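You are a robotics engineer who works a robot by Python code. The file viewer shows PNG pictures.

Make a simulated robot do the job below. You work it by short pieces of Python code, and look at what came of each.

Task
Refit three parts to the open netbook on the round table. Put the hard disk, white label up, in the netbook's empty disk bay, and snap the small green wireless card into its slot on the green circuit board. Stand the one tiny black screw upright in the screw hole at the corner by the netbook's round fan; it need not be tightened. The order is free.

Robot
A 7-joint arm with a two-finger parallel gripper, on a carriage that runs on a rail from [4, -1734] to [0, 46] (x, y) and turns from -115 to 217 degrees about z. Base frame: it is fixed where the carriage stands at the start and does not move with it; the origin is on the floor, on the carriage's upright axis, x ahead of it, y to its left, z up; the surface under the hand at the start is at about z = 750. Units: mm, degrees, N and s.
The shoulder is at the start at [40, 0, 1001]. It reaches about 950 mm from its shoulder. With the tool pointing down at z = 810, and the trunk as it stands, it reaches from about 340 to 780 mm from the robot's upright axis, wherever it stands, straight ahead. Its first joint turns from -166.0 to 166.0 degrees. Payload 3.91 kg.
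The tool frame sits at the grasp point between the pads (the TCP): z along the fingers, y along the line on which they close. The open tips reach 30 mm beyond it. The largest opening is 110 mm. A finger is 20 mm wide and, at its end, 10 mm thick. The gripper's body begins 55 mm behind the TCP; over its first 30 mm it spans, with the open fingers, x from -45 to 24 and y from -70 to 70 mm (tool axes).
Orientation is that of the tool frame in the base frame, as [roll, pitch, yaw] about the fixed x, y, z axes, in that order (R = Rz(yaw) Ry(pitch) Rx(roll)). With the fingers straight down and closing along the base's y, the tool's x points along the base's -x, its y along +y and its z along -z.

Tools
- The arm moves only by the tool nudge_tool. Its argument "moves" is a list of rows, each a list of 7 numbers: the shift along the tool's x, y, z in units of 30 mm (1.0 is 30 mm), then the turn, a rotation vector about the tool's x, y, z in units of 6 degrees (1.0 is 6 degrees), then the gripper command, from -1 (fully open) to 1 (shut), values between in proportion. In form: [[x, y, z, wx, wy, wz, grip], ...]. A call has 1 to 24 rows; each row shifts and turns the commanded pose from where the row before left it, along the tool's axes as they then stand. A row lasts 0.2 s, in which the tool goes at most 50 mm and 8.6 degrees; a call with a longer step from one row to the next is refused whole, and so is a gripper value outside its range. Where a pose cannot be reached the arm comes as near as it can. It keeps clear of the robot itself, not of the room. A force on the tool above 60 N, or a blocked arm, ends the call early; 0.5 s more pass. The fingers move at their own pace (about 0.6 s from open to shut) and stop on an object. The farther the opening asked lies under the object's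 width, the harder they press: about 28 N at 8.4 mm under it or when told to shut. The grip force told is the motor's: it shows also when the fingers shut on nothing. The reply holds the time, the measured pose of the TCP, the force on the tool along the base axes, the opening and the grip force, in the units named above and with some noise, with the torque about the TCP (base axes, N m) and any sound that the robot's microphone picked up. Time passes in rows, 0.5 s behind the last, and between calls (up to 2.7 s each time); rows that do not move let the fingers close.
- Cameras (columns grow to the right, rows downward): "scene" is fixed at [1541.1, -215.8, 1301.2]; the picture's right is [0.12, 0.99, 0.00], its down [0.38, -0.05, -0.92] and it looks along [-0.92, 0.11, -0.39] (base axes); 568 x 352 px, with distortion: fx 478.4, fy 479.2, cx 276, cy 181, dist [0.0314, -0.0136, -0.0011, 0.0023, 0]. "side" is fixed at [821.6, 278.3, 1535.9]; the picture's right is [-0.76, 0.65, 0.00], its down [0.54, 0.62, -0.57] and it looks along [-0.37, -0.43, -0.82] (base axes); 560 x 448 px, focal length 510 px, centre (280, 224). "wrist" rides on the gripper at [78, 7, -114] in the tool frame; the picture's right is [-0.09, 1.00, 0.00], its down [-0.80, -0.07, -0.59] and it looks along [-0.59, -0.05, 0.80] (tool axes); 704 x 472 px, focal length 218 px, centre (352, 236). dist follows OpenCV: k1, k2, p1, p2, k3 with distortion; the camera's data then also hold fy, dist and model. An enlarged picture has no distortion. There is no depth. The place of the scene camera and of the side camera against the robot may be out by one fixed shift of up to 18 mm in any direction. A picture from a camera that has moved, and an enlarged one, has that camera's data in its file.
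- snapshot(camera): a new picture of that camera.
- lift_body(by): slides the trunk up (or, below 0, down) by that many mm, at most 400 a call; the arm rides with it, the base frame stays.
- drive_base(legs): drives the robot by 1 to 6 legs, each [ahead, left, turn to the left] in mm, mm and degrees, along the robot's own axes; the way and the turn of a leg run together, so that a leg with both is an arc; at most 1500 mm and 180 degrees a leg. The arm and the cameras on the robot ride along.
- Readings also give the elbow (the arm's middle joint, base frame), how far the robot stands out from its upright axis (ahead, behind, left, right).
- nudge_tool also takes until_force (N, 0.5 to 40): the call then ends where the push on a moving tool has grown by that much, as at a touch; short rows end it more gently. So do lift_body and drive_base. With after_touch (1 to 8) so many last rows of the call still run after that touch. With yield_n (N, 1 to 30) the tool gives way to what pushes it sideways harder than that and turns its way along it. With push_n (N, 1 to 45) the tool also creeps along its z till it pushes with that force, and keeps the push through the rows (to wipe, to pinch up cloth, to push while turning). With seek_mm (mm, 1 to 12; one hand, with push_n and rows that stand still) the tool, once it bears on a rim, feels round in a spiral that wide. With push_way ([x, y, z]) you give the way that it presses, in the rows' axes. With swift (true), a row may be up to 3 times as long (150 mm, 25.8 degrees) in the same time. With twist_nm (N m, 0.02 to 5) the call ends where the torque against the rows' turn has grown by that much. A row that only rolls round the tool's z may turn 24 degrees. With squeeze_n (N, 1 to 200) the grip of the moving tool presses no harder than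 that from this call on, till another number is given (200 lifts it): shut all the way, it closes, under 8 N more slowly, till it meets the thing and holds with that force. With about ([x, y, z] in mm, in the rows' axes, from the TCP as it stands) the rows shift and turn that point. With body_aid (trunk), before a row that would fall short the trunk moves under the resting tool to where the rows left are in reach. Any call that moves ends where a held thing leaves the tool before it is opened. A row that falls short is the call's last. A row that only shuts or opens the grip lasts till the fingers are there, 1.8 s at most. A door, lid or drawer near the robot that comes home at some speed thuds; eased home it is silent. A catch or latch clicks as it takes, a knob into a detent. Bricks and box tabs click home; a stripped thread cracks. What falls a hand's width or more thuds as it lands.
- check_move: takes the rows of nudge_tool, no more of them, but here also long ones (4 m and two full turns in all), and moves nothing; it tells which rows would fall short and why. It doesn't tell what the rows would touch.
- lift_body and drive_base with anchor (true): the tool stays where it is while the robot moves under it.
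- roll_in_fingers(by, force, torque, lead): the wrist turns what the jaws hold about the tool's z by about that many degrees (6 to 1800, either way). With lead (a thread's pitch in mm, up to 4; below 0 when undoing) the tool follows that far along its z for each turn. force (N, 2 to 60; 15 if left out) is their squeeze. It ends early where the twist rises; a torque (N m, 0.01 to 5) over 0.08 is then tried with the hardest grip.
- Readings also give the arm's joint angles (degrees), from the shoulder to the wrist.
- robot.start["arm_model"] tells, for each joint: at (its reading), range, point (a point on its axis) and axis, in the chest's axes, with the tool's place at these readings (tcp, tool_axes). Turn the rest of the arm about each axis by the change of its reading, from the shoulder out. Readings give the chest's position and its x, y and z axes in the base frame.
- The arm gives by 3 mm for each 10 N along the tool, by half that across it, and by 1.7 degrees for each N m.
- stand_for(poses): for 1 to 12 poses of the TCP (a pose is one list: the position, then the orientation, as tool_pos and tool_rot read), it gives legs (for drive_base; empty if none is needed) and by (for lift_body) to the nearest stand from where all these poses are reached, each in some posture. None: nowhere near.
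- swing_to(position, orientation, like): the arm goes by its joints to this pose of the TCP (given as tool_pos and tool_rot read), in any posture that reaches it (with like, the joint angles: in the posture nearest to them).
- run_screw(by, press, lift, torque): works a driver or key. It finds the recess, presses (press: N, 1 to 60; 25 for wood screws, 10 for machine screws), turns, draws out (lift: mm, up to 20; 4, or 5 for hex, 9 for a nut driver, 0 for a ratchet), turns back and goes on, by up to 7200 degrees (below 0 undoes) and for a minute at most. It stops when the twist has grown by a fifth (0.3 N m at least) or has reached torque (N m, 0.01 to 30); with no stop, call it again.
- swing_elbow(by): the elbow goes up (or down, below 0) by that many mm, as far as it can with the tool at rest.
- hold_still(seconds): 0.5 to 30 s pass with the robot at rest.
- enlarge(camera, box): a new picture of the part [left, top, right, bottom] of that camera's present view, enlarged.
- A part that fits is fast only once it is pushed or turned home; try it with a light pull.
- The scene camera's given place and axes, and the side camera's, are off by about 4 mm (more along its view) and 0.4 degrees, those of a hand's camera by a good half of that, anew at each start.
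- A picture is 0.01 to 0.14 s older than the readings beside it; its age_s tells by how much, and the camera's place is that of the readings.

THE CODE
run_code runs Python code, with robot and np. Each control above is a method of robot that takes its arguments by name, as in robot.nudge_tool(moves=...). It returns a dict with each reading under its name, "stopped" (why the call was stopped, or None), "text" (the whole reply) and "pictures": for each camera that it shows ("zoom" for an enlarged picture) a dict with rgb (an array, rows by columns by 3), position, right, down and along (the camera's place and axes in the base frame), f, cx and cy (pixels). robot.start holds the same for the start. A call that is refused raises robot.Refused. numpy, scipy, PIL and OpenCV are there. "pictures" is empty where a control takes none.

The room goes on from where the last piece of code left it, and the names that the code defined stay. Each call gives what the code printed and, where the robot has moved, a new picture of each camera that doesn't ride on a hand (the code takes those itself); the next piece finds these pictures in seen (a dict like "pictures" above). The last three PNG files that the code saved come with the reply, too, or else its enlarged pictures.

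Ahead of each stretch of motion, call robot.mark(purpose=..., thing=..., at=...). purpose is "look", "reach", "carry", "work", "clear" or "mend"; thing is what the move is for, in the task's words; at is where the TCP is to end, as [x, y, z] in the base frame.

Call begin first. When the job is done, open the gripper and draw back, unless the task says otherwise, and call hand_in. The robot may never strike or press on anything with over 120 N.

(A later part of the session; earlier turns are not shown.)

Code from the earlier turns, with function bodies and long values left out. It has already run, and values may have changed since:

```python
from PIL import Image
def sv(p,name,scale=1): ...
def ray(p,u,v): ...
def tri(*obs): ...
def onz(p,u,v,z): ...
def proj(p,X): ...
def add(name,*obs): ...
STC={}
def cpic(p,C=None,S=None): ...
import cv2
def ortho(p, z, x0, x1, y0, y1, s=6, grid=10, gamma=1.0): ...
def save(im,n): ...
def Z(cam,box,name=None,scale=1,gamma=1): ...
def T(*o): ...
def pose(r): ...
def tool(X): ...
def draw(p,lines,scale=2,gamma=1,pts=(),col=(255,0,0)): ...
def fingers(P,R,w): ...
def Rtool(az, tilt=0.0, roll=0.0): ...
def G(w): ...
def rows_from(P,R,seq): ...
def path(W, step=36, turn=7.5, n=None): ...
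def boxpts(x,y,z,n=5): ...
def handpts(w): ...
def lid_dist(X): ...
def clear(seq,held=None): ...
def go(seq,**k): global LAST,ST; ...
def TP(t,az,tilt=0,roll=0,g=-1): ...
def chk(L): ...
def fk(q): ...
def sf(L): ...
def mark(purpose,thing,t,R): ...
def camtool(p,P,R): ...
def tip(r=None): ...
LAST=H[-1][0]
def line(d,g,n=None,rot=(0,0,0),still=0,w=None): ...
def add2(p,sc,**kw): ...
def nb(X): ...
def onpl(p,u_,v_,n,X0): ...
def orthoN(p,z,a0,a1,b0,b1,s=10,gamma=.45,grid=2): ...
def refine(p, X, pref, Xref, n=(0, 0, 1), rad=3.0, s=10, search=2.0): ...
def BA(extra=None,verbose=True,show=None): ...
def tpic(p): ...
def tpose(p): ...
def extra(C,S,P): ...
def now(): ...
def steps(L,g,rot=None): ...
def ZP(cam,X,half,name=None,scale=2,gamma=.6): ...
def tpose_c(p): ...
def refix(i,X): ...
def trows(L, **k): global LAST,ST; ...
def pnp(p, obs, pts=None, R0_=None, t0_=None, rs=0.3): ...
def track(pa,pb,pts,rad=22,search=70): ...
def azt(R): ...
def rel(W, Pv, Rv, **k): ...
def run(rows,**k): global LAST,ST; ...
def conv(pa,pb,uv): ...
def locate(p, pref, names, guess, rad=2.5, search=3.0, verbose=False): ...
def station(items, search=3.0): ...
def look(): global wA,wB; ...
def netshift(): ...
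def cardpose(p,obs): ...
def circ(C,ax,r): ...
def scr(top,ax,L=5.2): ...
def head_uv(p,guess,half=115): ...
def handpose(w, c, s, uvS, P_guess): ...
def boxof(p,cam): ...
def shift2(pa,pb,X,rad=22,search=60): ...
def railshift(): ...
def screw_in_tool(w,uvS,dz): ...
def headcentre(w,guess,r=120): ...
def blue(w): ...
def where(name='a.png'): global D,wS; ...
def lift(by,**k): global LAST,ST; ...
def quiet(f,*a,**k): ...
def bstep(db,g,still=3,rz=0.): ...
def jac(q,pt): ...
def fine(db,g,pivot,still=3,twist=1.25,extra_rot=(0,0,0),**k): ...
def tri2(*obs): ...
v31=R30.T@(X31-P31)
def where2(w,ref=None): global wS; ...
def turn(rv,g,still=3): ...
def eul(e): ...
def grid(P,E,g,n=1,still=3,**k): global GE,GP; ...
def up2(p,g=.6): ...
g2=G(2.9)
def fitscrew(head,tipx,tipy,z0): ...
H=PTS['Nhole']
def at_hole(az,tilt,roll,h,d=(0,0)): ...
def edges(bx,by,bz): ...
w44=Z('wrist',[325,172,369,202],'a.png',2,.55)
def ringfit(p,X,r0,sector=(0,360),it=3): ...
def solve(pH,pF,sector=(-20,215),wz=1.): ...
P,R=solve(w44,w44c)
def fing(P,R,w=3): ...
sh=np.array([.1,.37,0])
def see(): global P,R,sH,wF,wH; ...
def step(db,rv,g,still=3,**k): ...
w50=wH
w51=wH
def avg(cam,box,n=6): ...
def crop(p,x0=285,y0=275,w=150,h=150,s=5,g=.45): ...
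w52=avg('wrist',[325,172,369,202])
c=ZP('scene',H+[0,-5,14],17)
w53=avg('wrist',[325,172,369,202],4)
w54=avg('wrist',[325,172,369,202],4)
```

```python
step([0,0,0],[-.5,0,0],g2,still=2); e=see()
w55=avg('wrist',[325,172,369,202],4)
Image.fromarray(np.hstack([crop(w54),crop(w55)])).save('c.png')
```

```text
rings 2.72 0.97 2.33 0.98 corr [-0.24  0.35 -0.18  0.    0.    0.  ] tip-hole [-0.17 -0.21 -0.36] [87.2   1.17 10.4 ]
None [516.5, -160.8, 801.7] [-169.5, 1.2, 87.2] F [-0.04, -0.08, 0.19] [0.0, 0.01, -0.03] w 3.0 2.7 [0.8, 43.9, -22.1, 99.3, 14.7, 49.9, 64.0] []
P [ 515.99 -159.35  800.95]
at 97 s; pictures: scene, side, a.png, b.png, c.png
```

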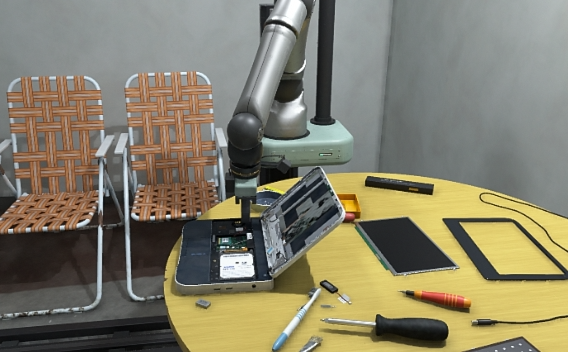

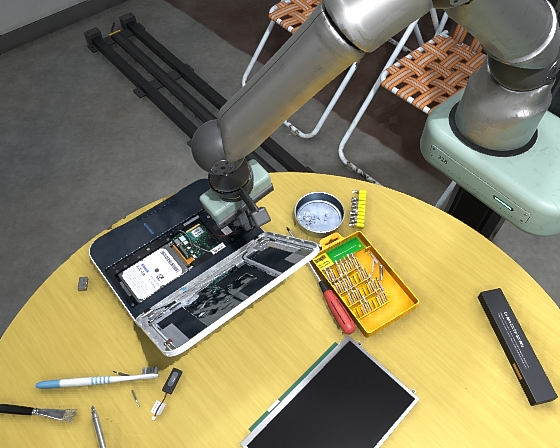

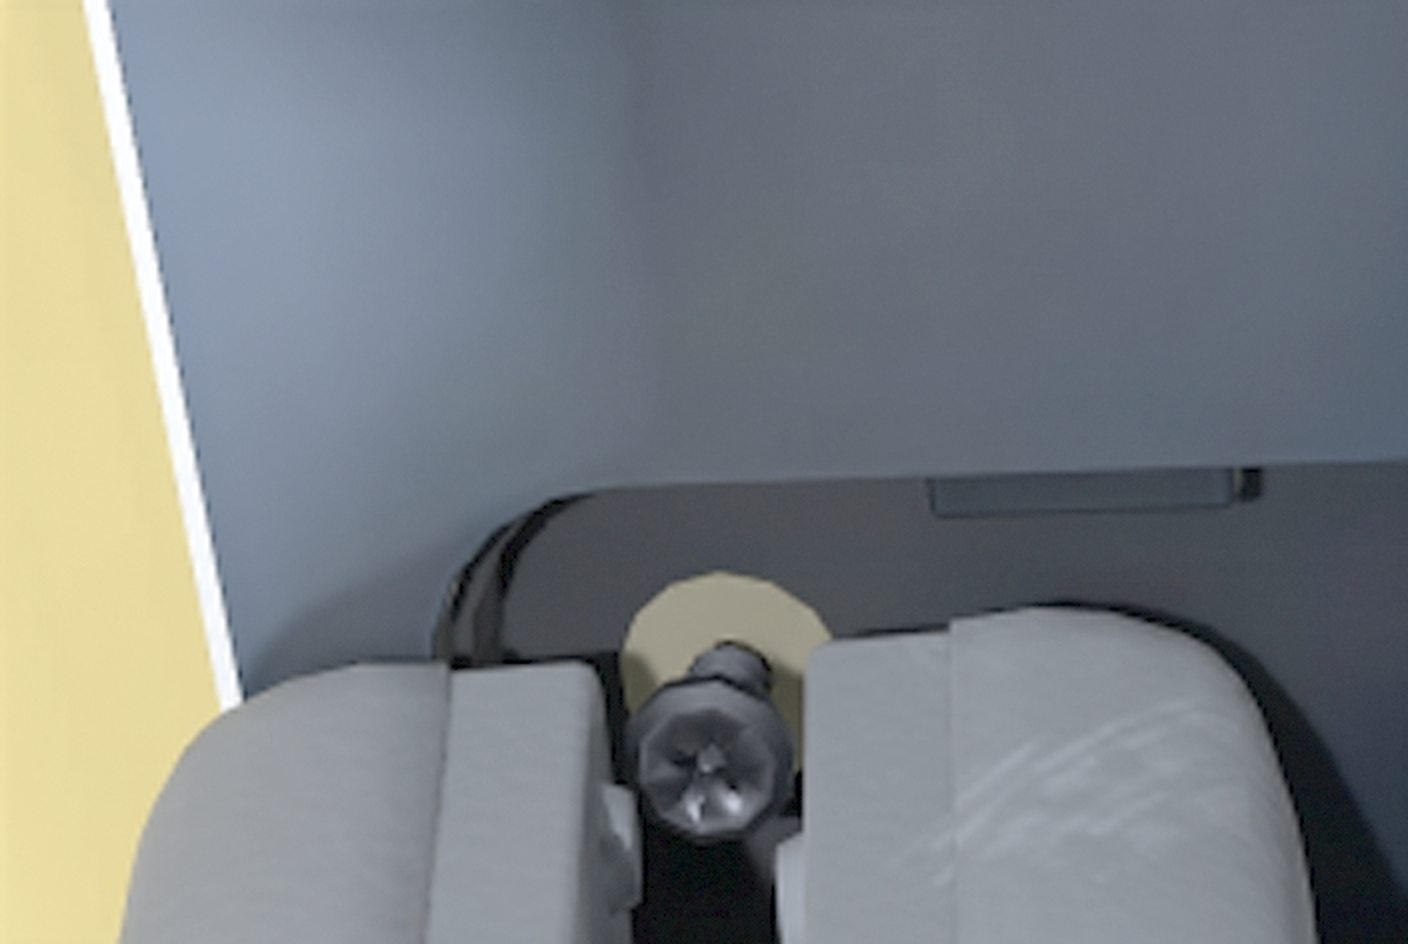

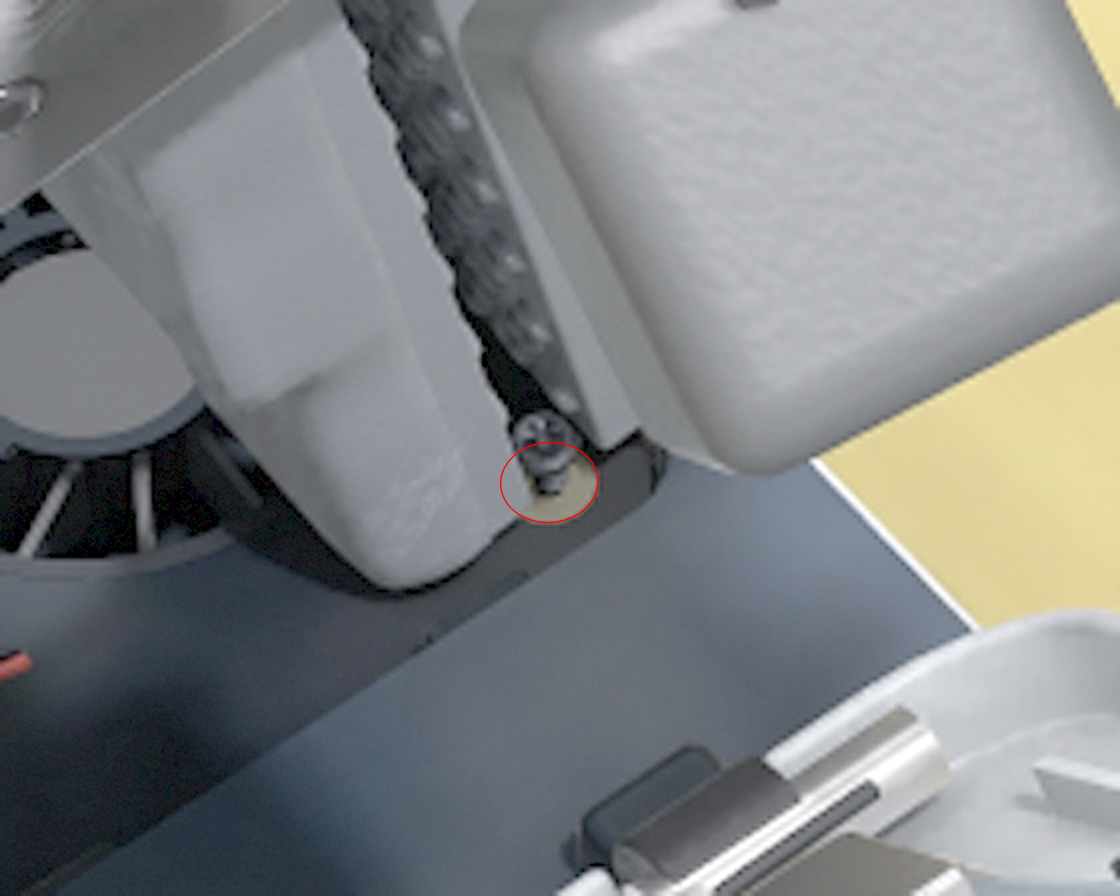

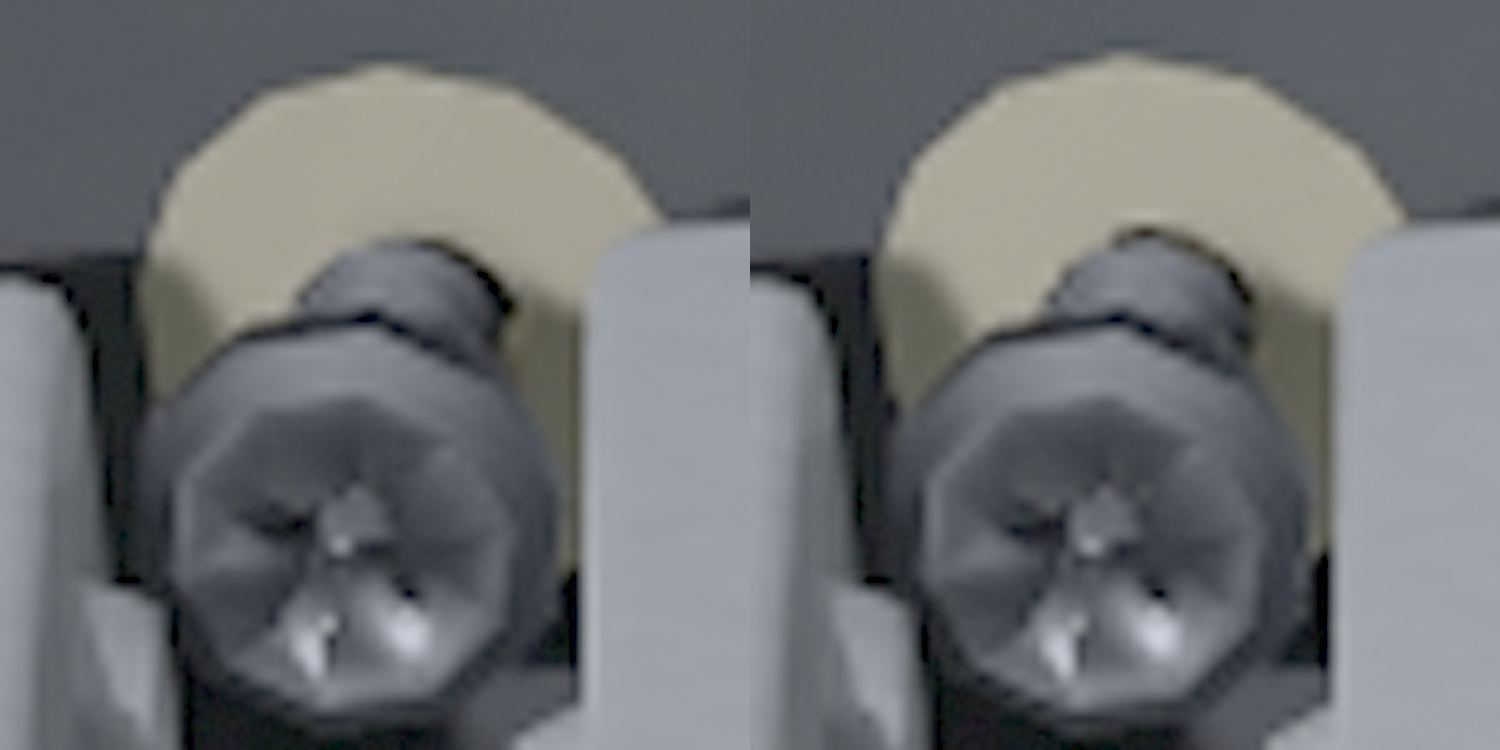

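```python
robot.mark(purpose='clear',thing='black screw',at=[516.5,-160.8,801.7])
g6=G(6.6)
run([[0,0,0,0,0,0,g6]]*2); e=see()
w56=avg('wrist',[325,172,369,202],4)
Image.fromarray(np.hstack([crop(w55),crop(w56)])).save('c.png')
```

```text
clock: 97.2
tool_pos: [516.5, -160.8, 801.8]
tool_rot: [-169.5, 1.2, 87.2]
wrist_force: [-0.3, 0.4, 1.3]
mean force: [-0.01, -0.29, -0.37]
wrist_torque: [0.01, 0.01, 0.0]
grip_width: 6.8
grasp_force: 0.0
tip [ 511.01 -161.15  772.31]
rings 2.71 0.99 2.33 0.99 corr [-0.28  0.41 -0.16  0.    0.    0.01] tip-hole [-0.18 -0.16 -0.34] [87.22  1.17 10.4 ]
None [516.5, -160.8, 801.8] [-169.5, 1.2, 87.2] F [-0.01, -0.29, -0.37] [0.01, 0.01, 0.0] w 6.8 0.0 [0.8, 43.9, -22.1, 99.3, 14.7, 49.9, 64.0] []
P [ 515.98 -159.3   800.98]
at 97 s; pictures: scene, side, a.png, b.png, c.png
```

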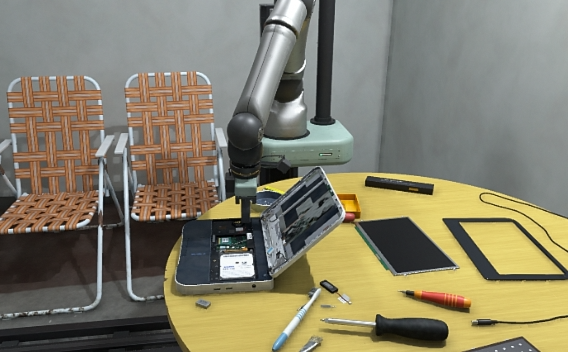

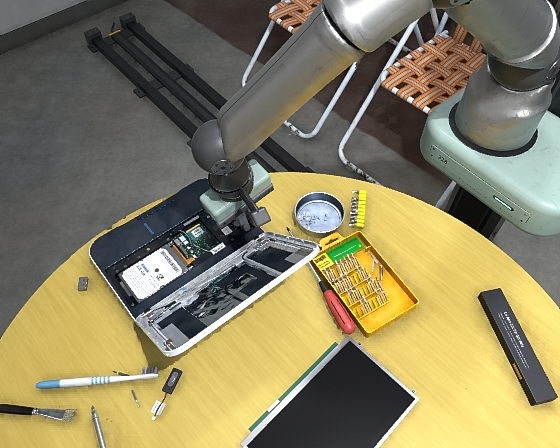

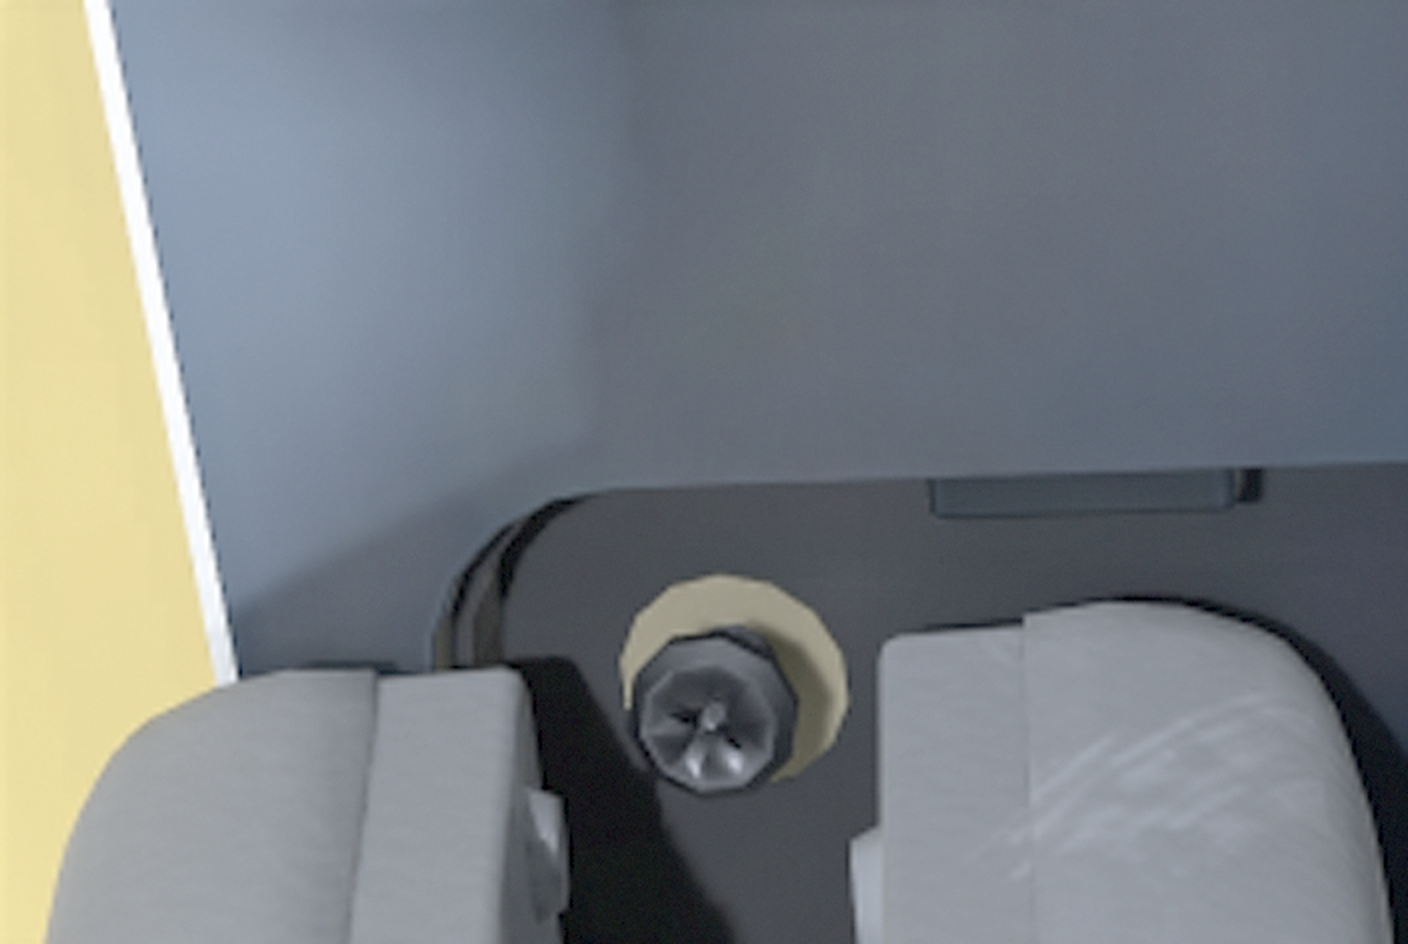

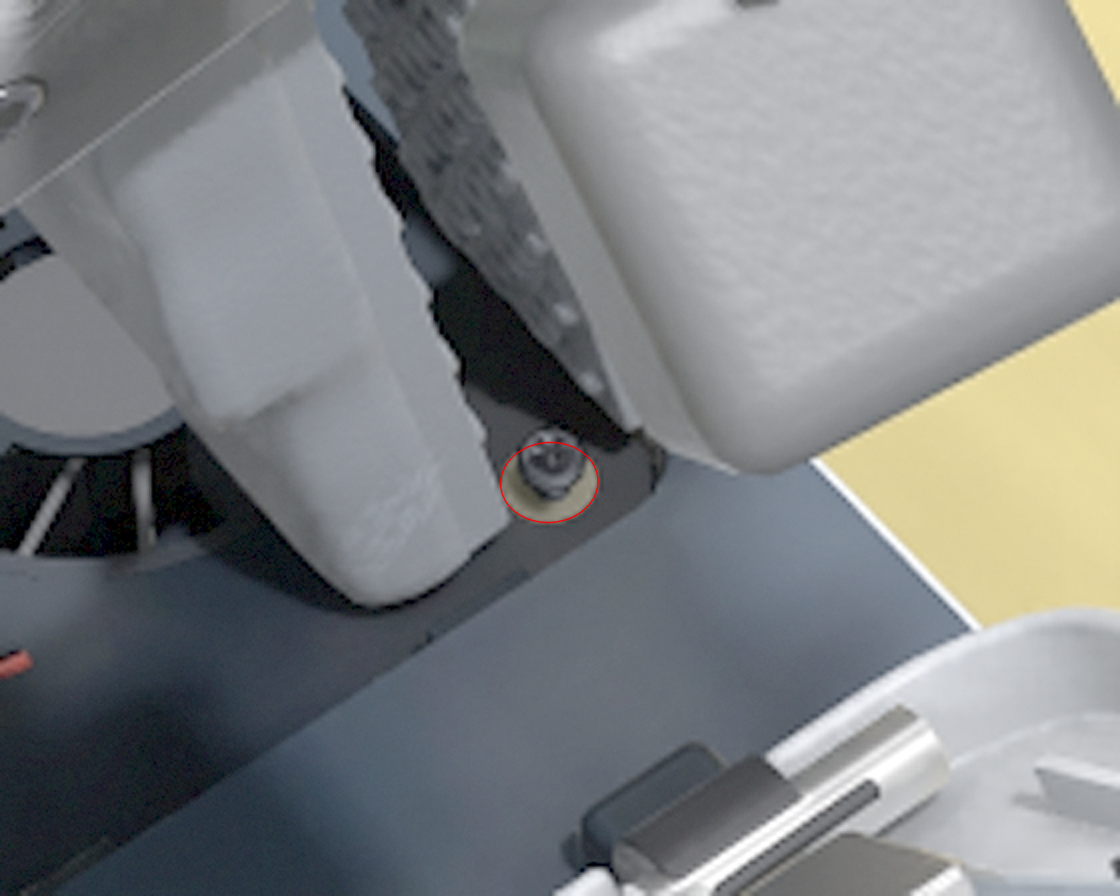

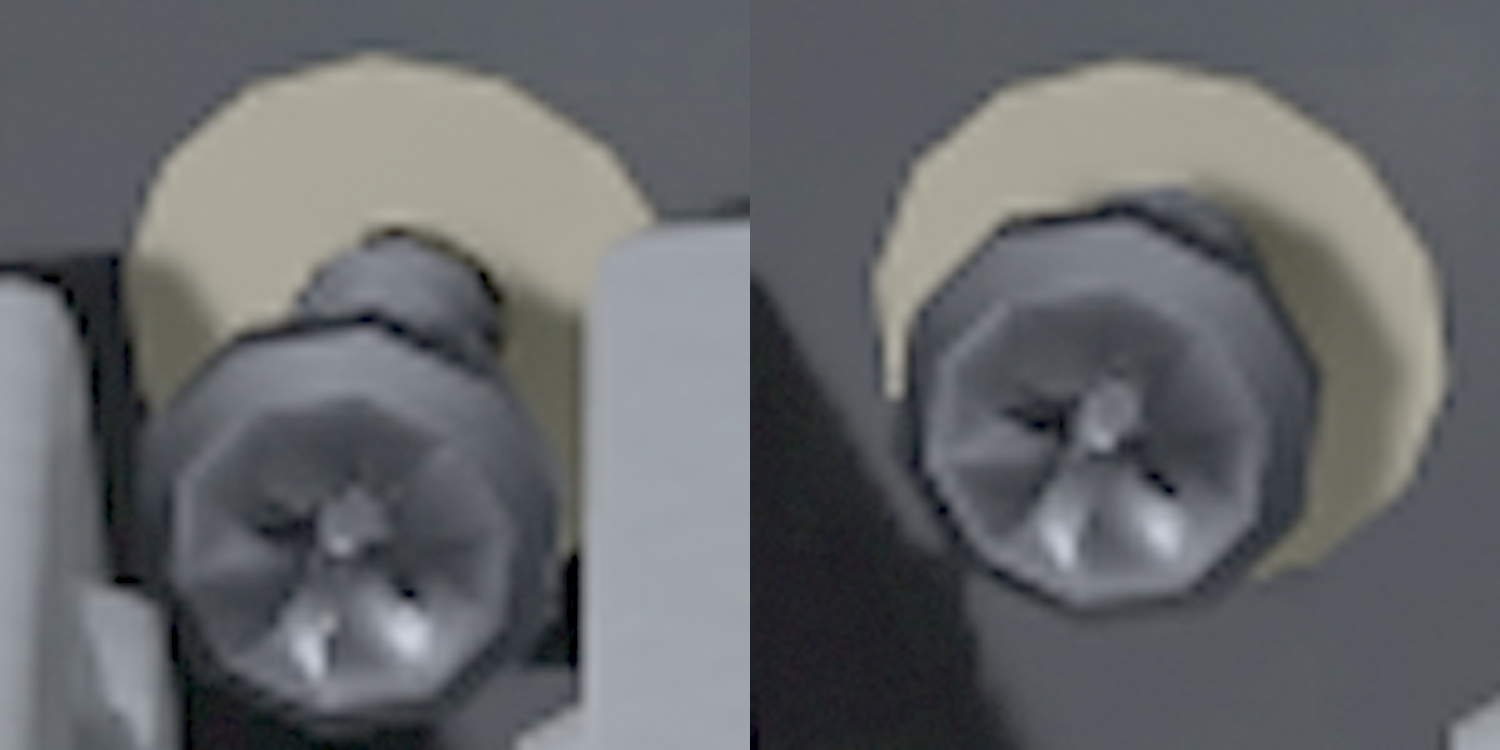

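```python
t=P+30*R[:,2]; a=azt(R)
W=[g6,[*(t-8*R[:,2]),*a,g6],[*(t-26*R[:,2]+[0,-3,0]),a[0],a[1],9.5,G(14)],[508,-185,850,92,0,5,G(70)],[485,-220,900,100,0,0,-1]]
seq,rows=rel(W,P,R,step=22,turn=6); print(len(rows),clear(seq)); print(np.array([[*(p+30*r[:,2]),55*(1-g)] for p,r,g in seq]))
rows[0][6]=g6
txt=robot.check_move(moves=rows)['text']; print(txt)
if 'every row' in txt:
    mark('clear','black screw',[485,-220,900],Rtool(100,0,0))
    run(rows)
    c=ZP('scene',H+[0,0,2],7,'a.png',2,.5); s=ZP('side',[585,-190,767],62,'b.png',2,.6); w=ZP('wrist',H,22,'c.png',2,.55)
```

```text
9 [ 25.  35.  52.  70.  88. 106. 124. 136. 142.]
[[ 512.21 -159.57  780.46    6.65]
 [ 515.25 -162.37  797.14   14.05]
 [ 514.03 -168.48  816.42   31.09]
 [ 511.17 -176.89  834.66   53.13]
 [ 507.47 -186.25  852.28   72.05]
 [ 502.03 -196.32  869.02   86.71]
 [ 494.62 -207.2   884.45   99.17]
 [ 488.19 -215.84  895.21  106.9 ]
 [ 485.   -220.    900.    110.  ]]
every row is in reach
clock: 99.5
tool_pos: [485.5, -219.8, 928.6]
tool_rot: [-179.8, 0.1, 100.0]
wrist_force: [0.4, -0.3, -0.6]
wrist_torque: [0.02, 0.01, 0.0]
grip_width: 110.1
grasp_force: 0.0
tip [ 485.41 -219.87  898.6 ]
at 99 s; pictures: scene, side, a.png, b.png, c.png
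```

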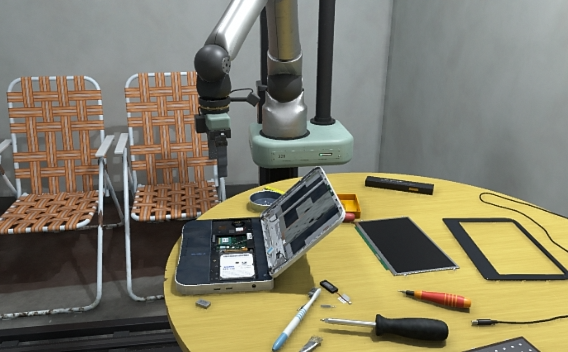

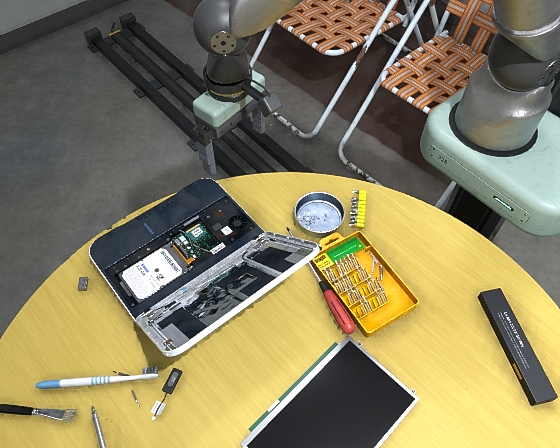

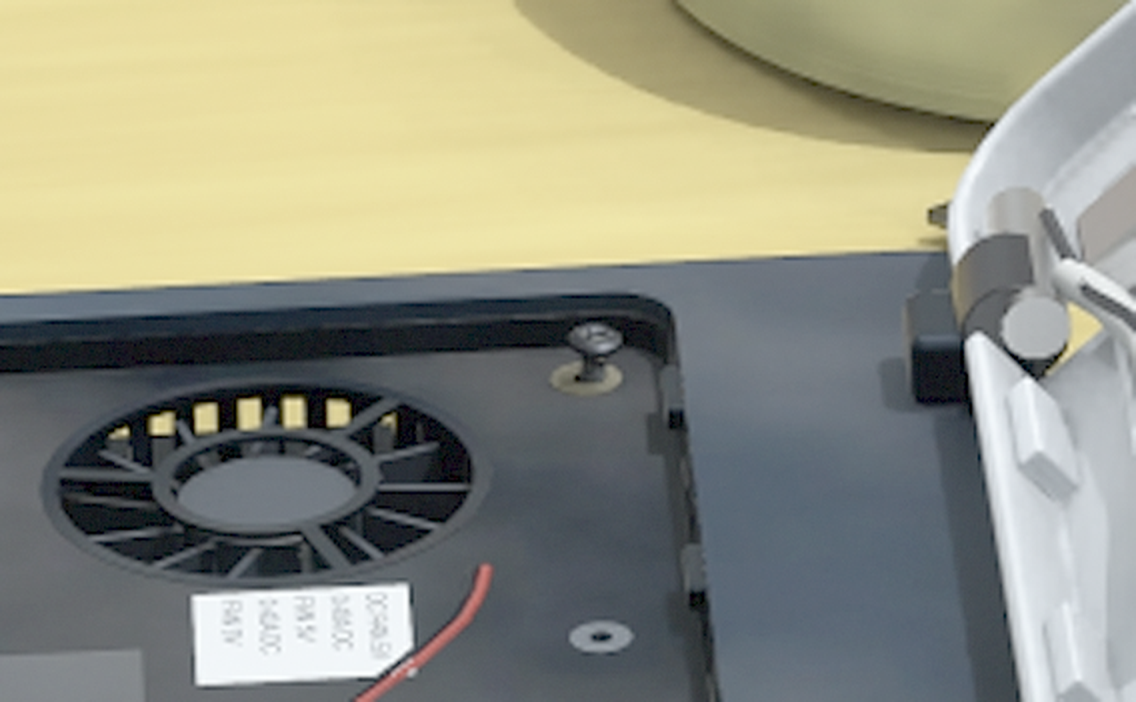

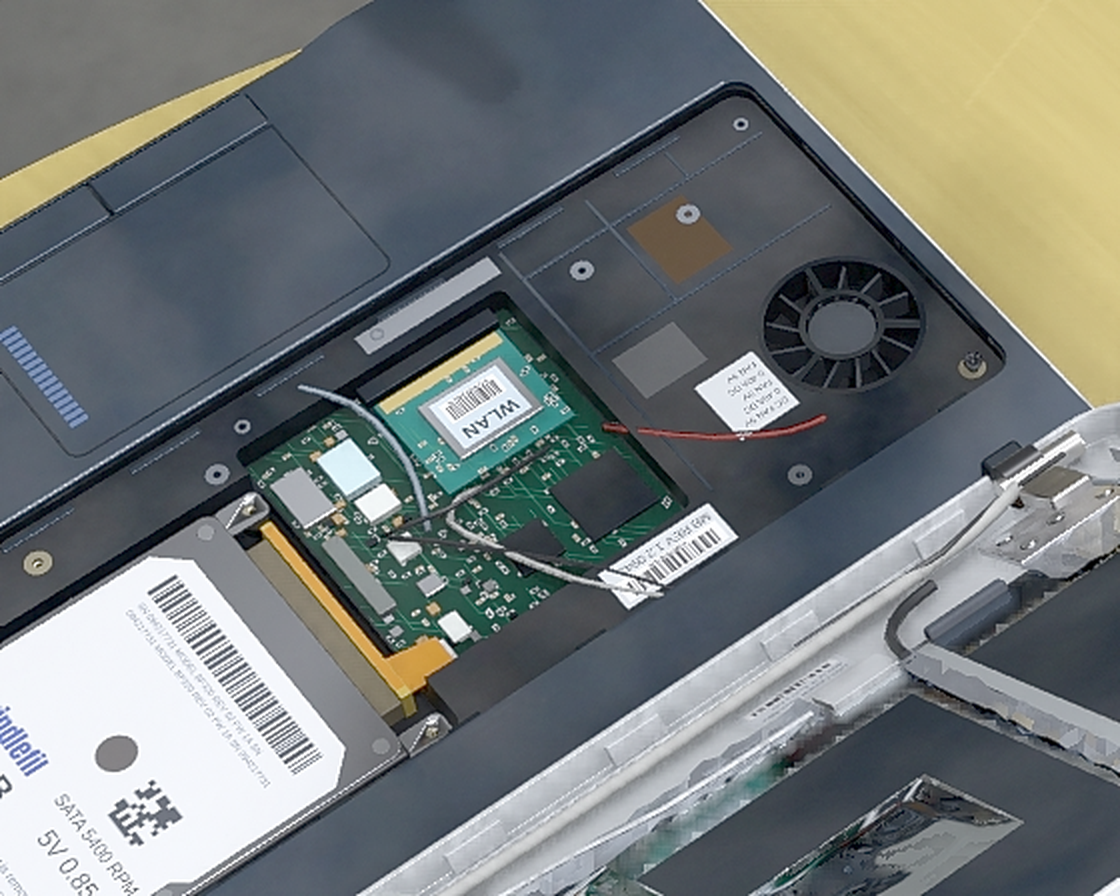

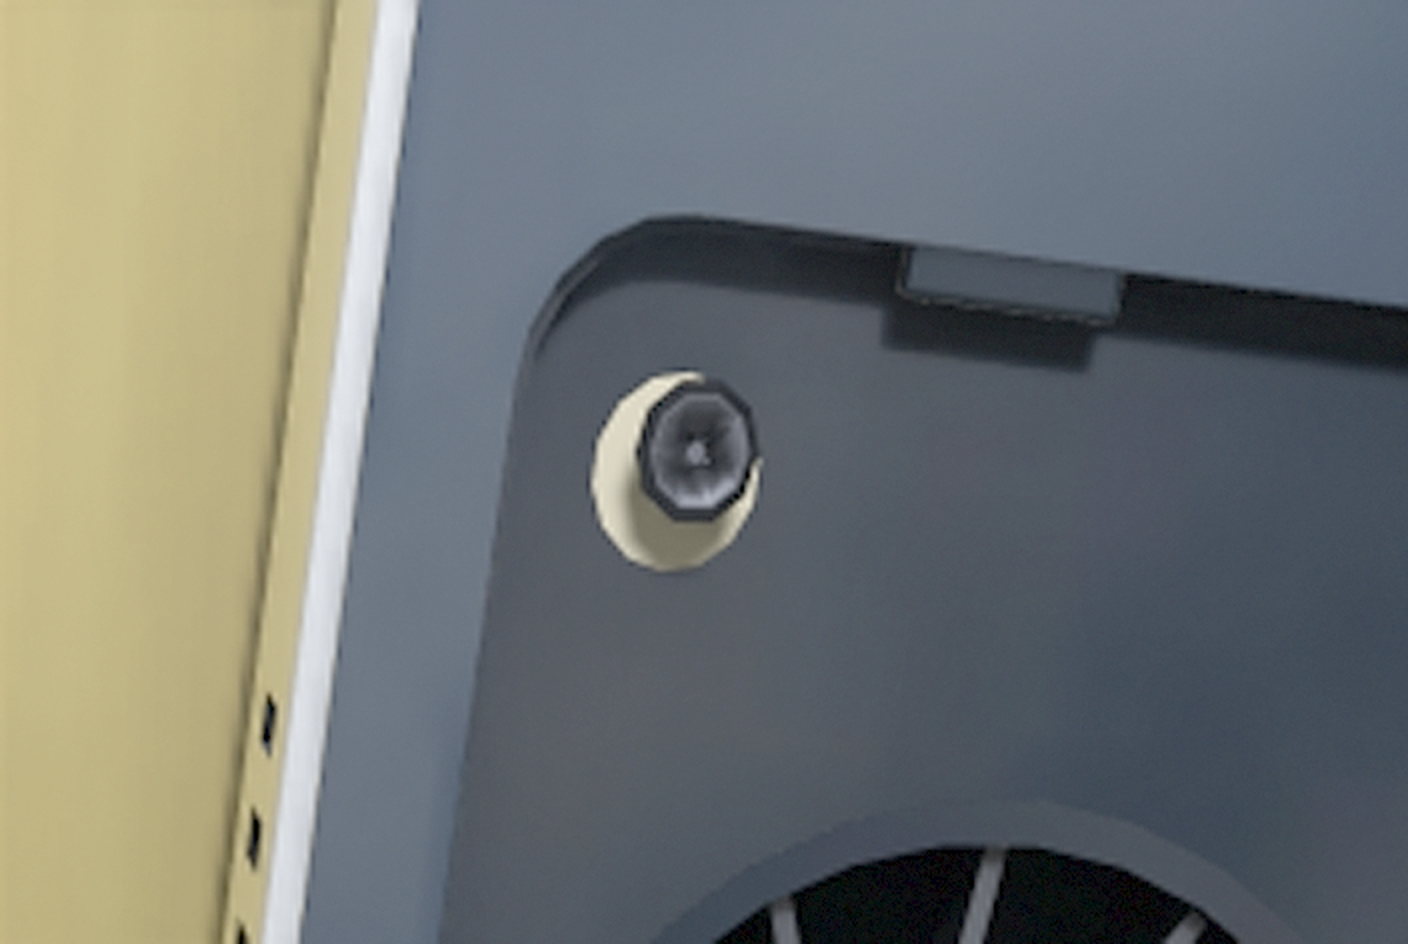

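```python
Ch,r,fr=ringfit(w,onz(cpic(w),676/2,471/2,H[2]),2.75,(110,340)); print(Ch,r,fr)
STC[w['st']]=np.r_[H+sh-Ch,0,0,0]
print('ring in scene',proj(cpic(c),H+sh)*2)
top=tri2((c,(595.5/2,335/2)),(w,(701/2,448.5/2))); print('top-hole',top-H-sh)
ca=avg('scene',[*(proj(cpic(dict(seen['scene'],cam='scene',st=None)),H+[0,0,2])+[-12,-7.5]),*(proj(cpic(dict(seen['scene'],cam='scene',st=None)),H+[0,0,2])+[12,7.5])],5)
u,v=proj(cpic(ca),H+sh+[0,0,1.5]).astype(int)
A=draw(ca,[np.array([H+sh,H+sh+[0,0,6]])],10,.45)[(v-35)*10:(v+35)*10,(u-35)*10:(u+35)*10]
Image.fromarray(A).save('a.png')
s=ZP('side',[650,-190,767],75,'b.png',2,.6); c2=ZP('scene',[640,-190,767],45,'c.png',2,.6)
```

```text
[ 510.28 -152.86  767.53] 2.7300262991920445 0.9777777777777777
ring in scene [585.86 377.13]
top-hole [0.32 0.86 3.78]
at 99 s; pictures: a.png, b.png, c.png
```

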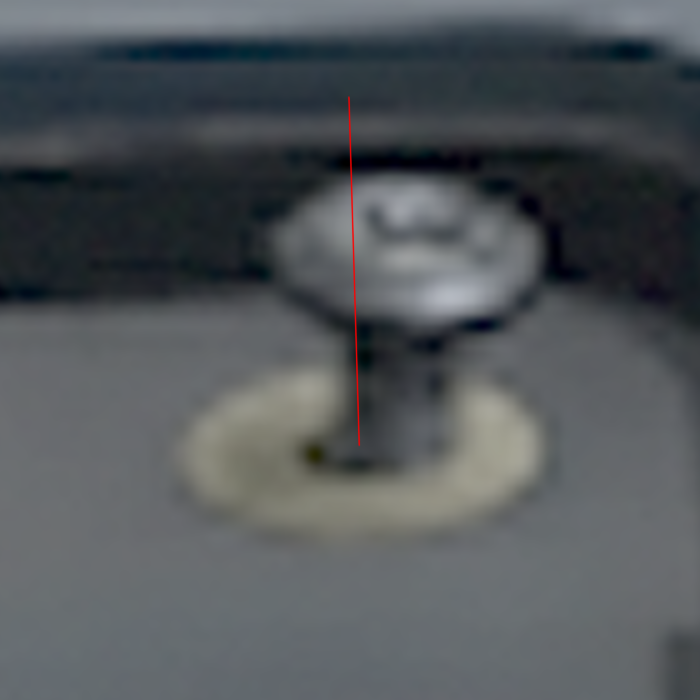

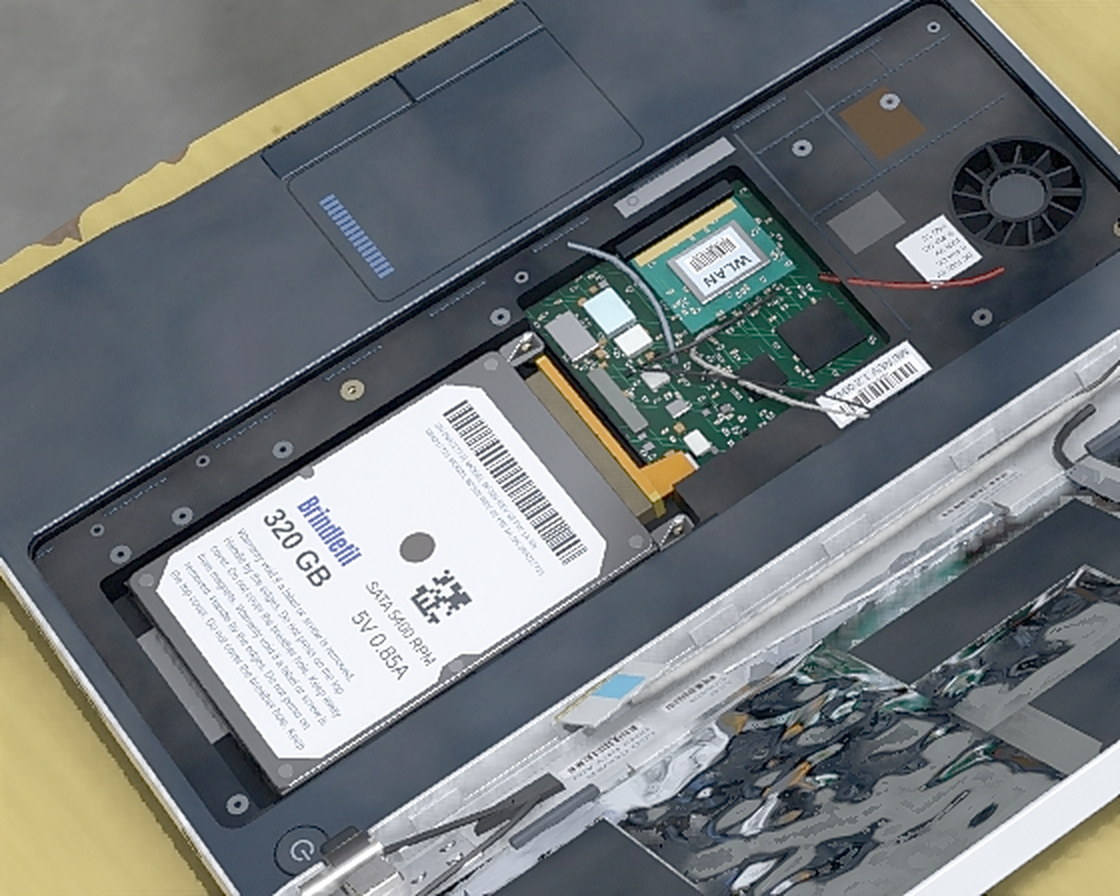

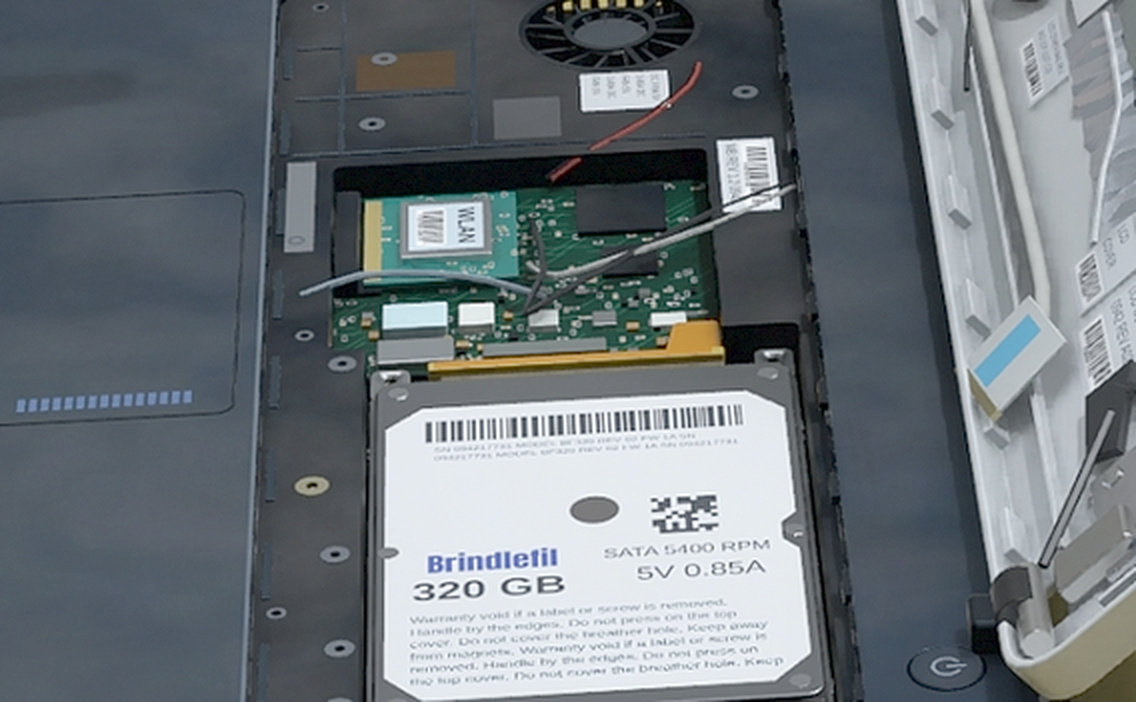

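```python
print('at release',onz(cpic(w56),285+343/5,275+445/5,H[2]+3.78)-H)
w2=ZP('wrist',H,22); print(track(w,w2,dict(s=(700,450)),rad=60,search=10))
a=robot.start['pictures']; 
def pair(n): return np.hstack([a[n]['rgb'],robot.snapshot(camera=n)['pictures'][n]['rgb']])
Image.fromarray(pair('side')).save('a.png'); Image.fromarray(pair('scene')).save('b.png')
```

```text
at release [0.2  0.71 3.78]
{'s': (700, 450)}
at 99 s; pictures: a.png, b.png
```

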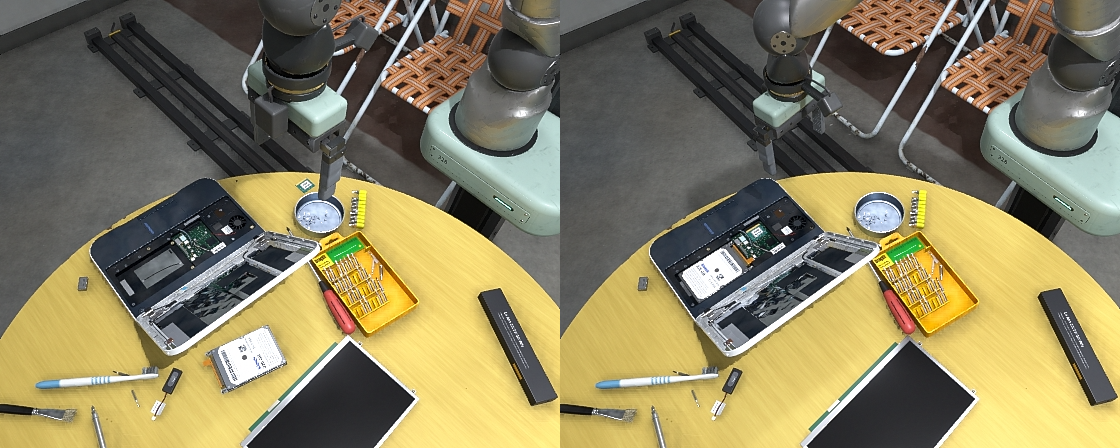

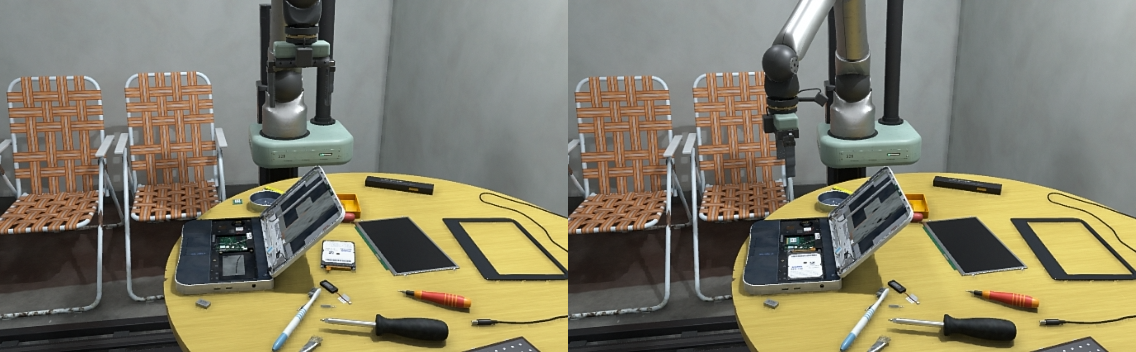

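```python
robot.hold_still(seconds=3)
w3=ZP('wrist',H,22); print(track(w2,w3,dict(s=(700,450),corner=(600,250)),rad=45,search=14))
Image.fromarray(np.hstack([crop(w2,270,160),crop(w3,270,160)])).save('a.png')
```

```text
{'s': (698, 449), 'corner': (598, 249)}
at 102 s; pictures: scene, side, a.png
```

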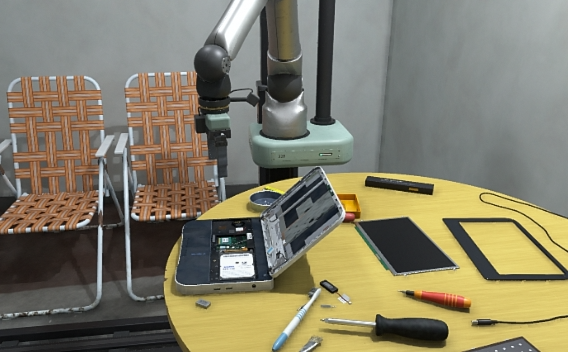

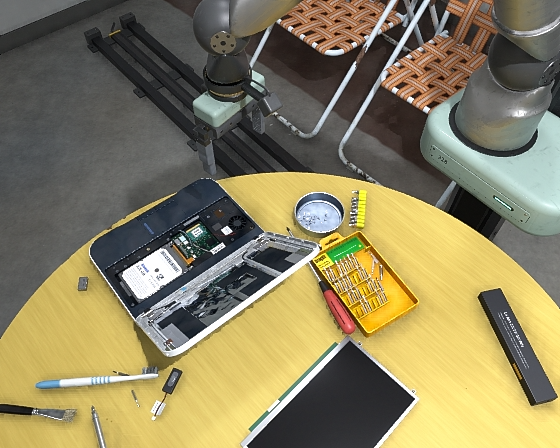

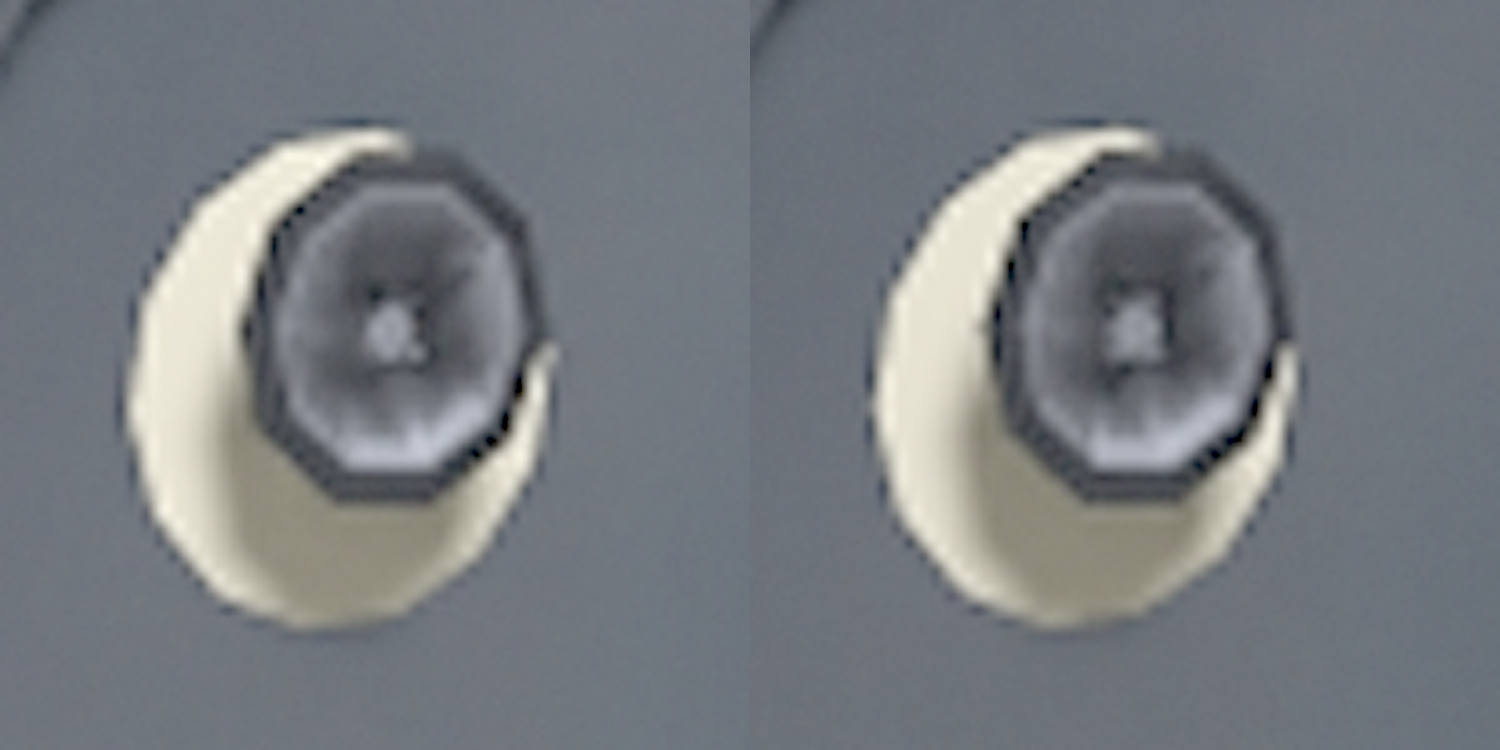

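Request:
hand_in()

```text
Handed in.
```

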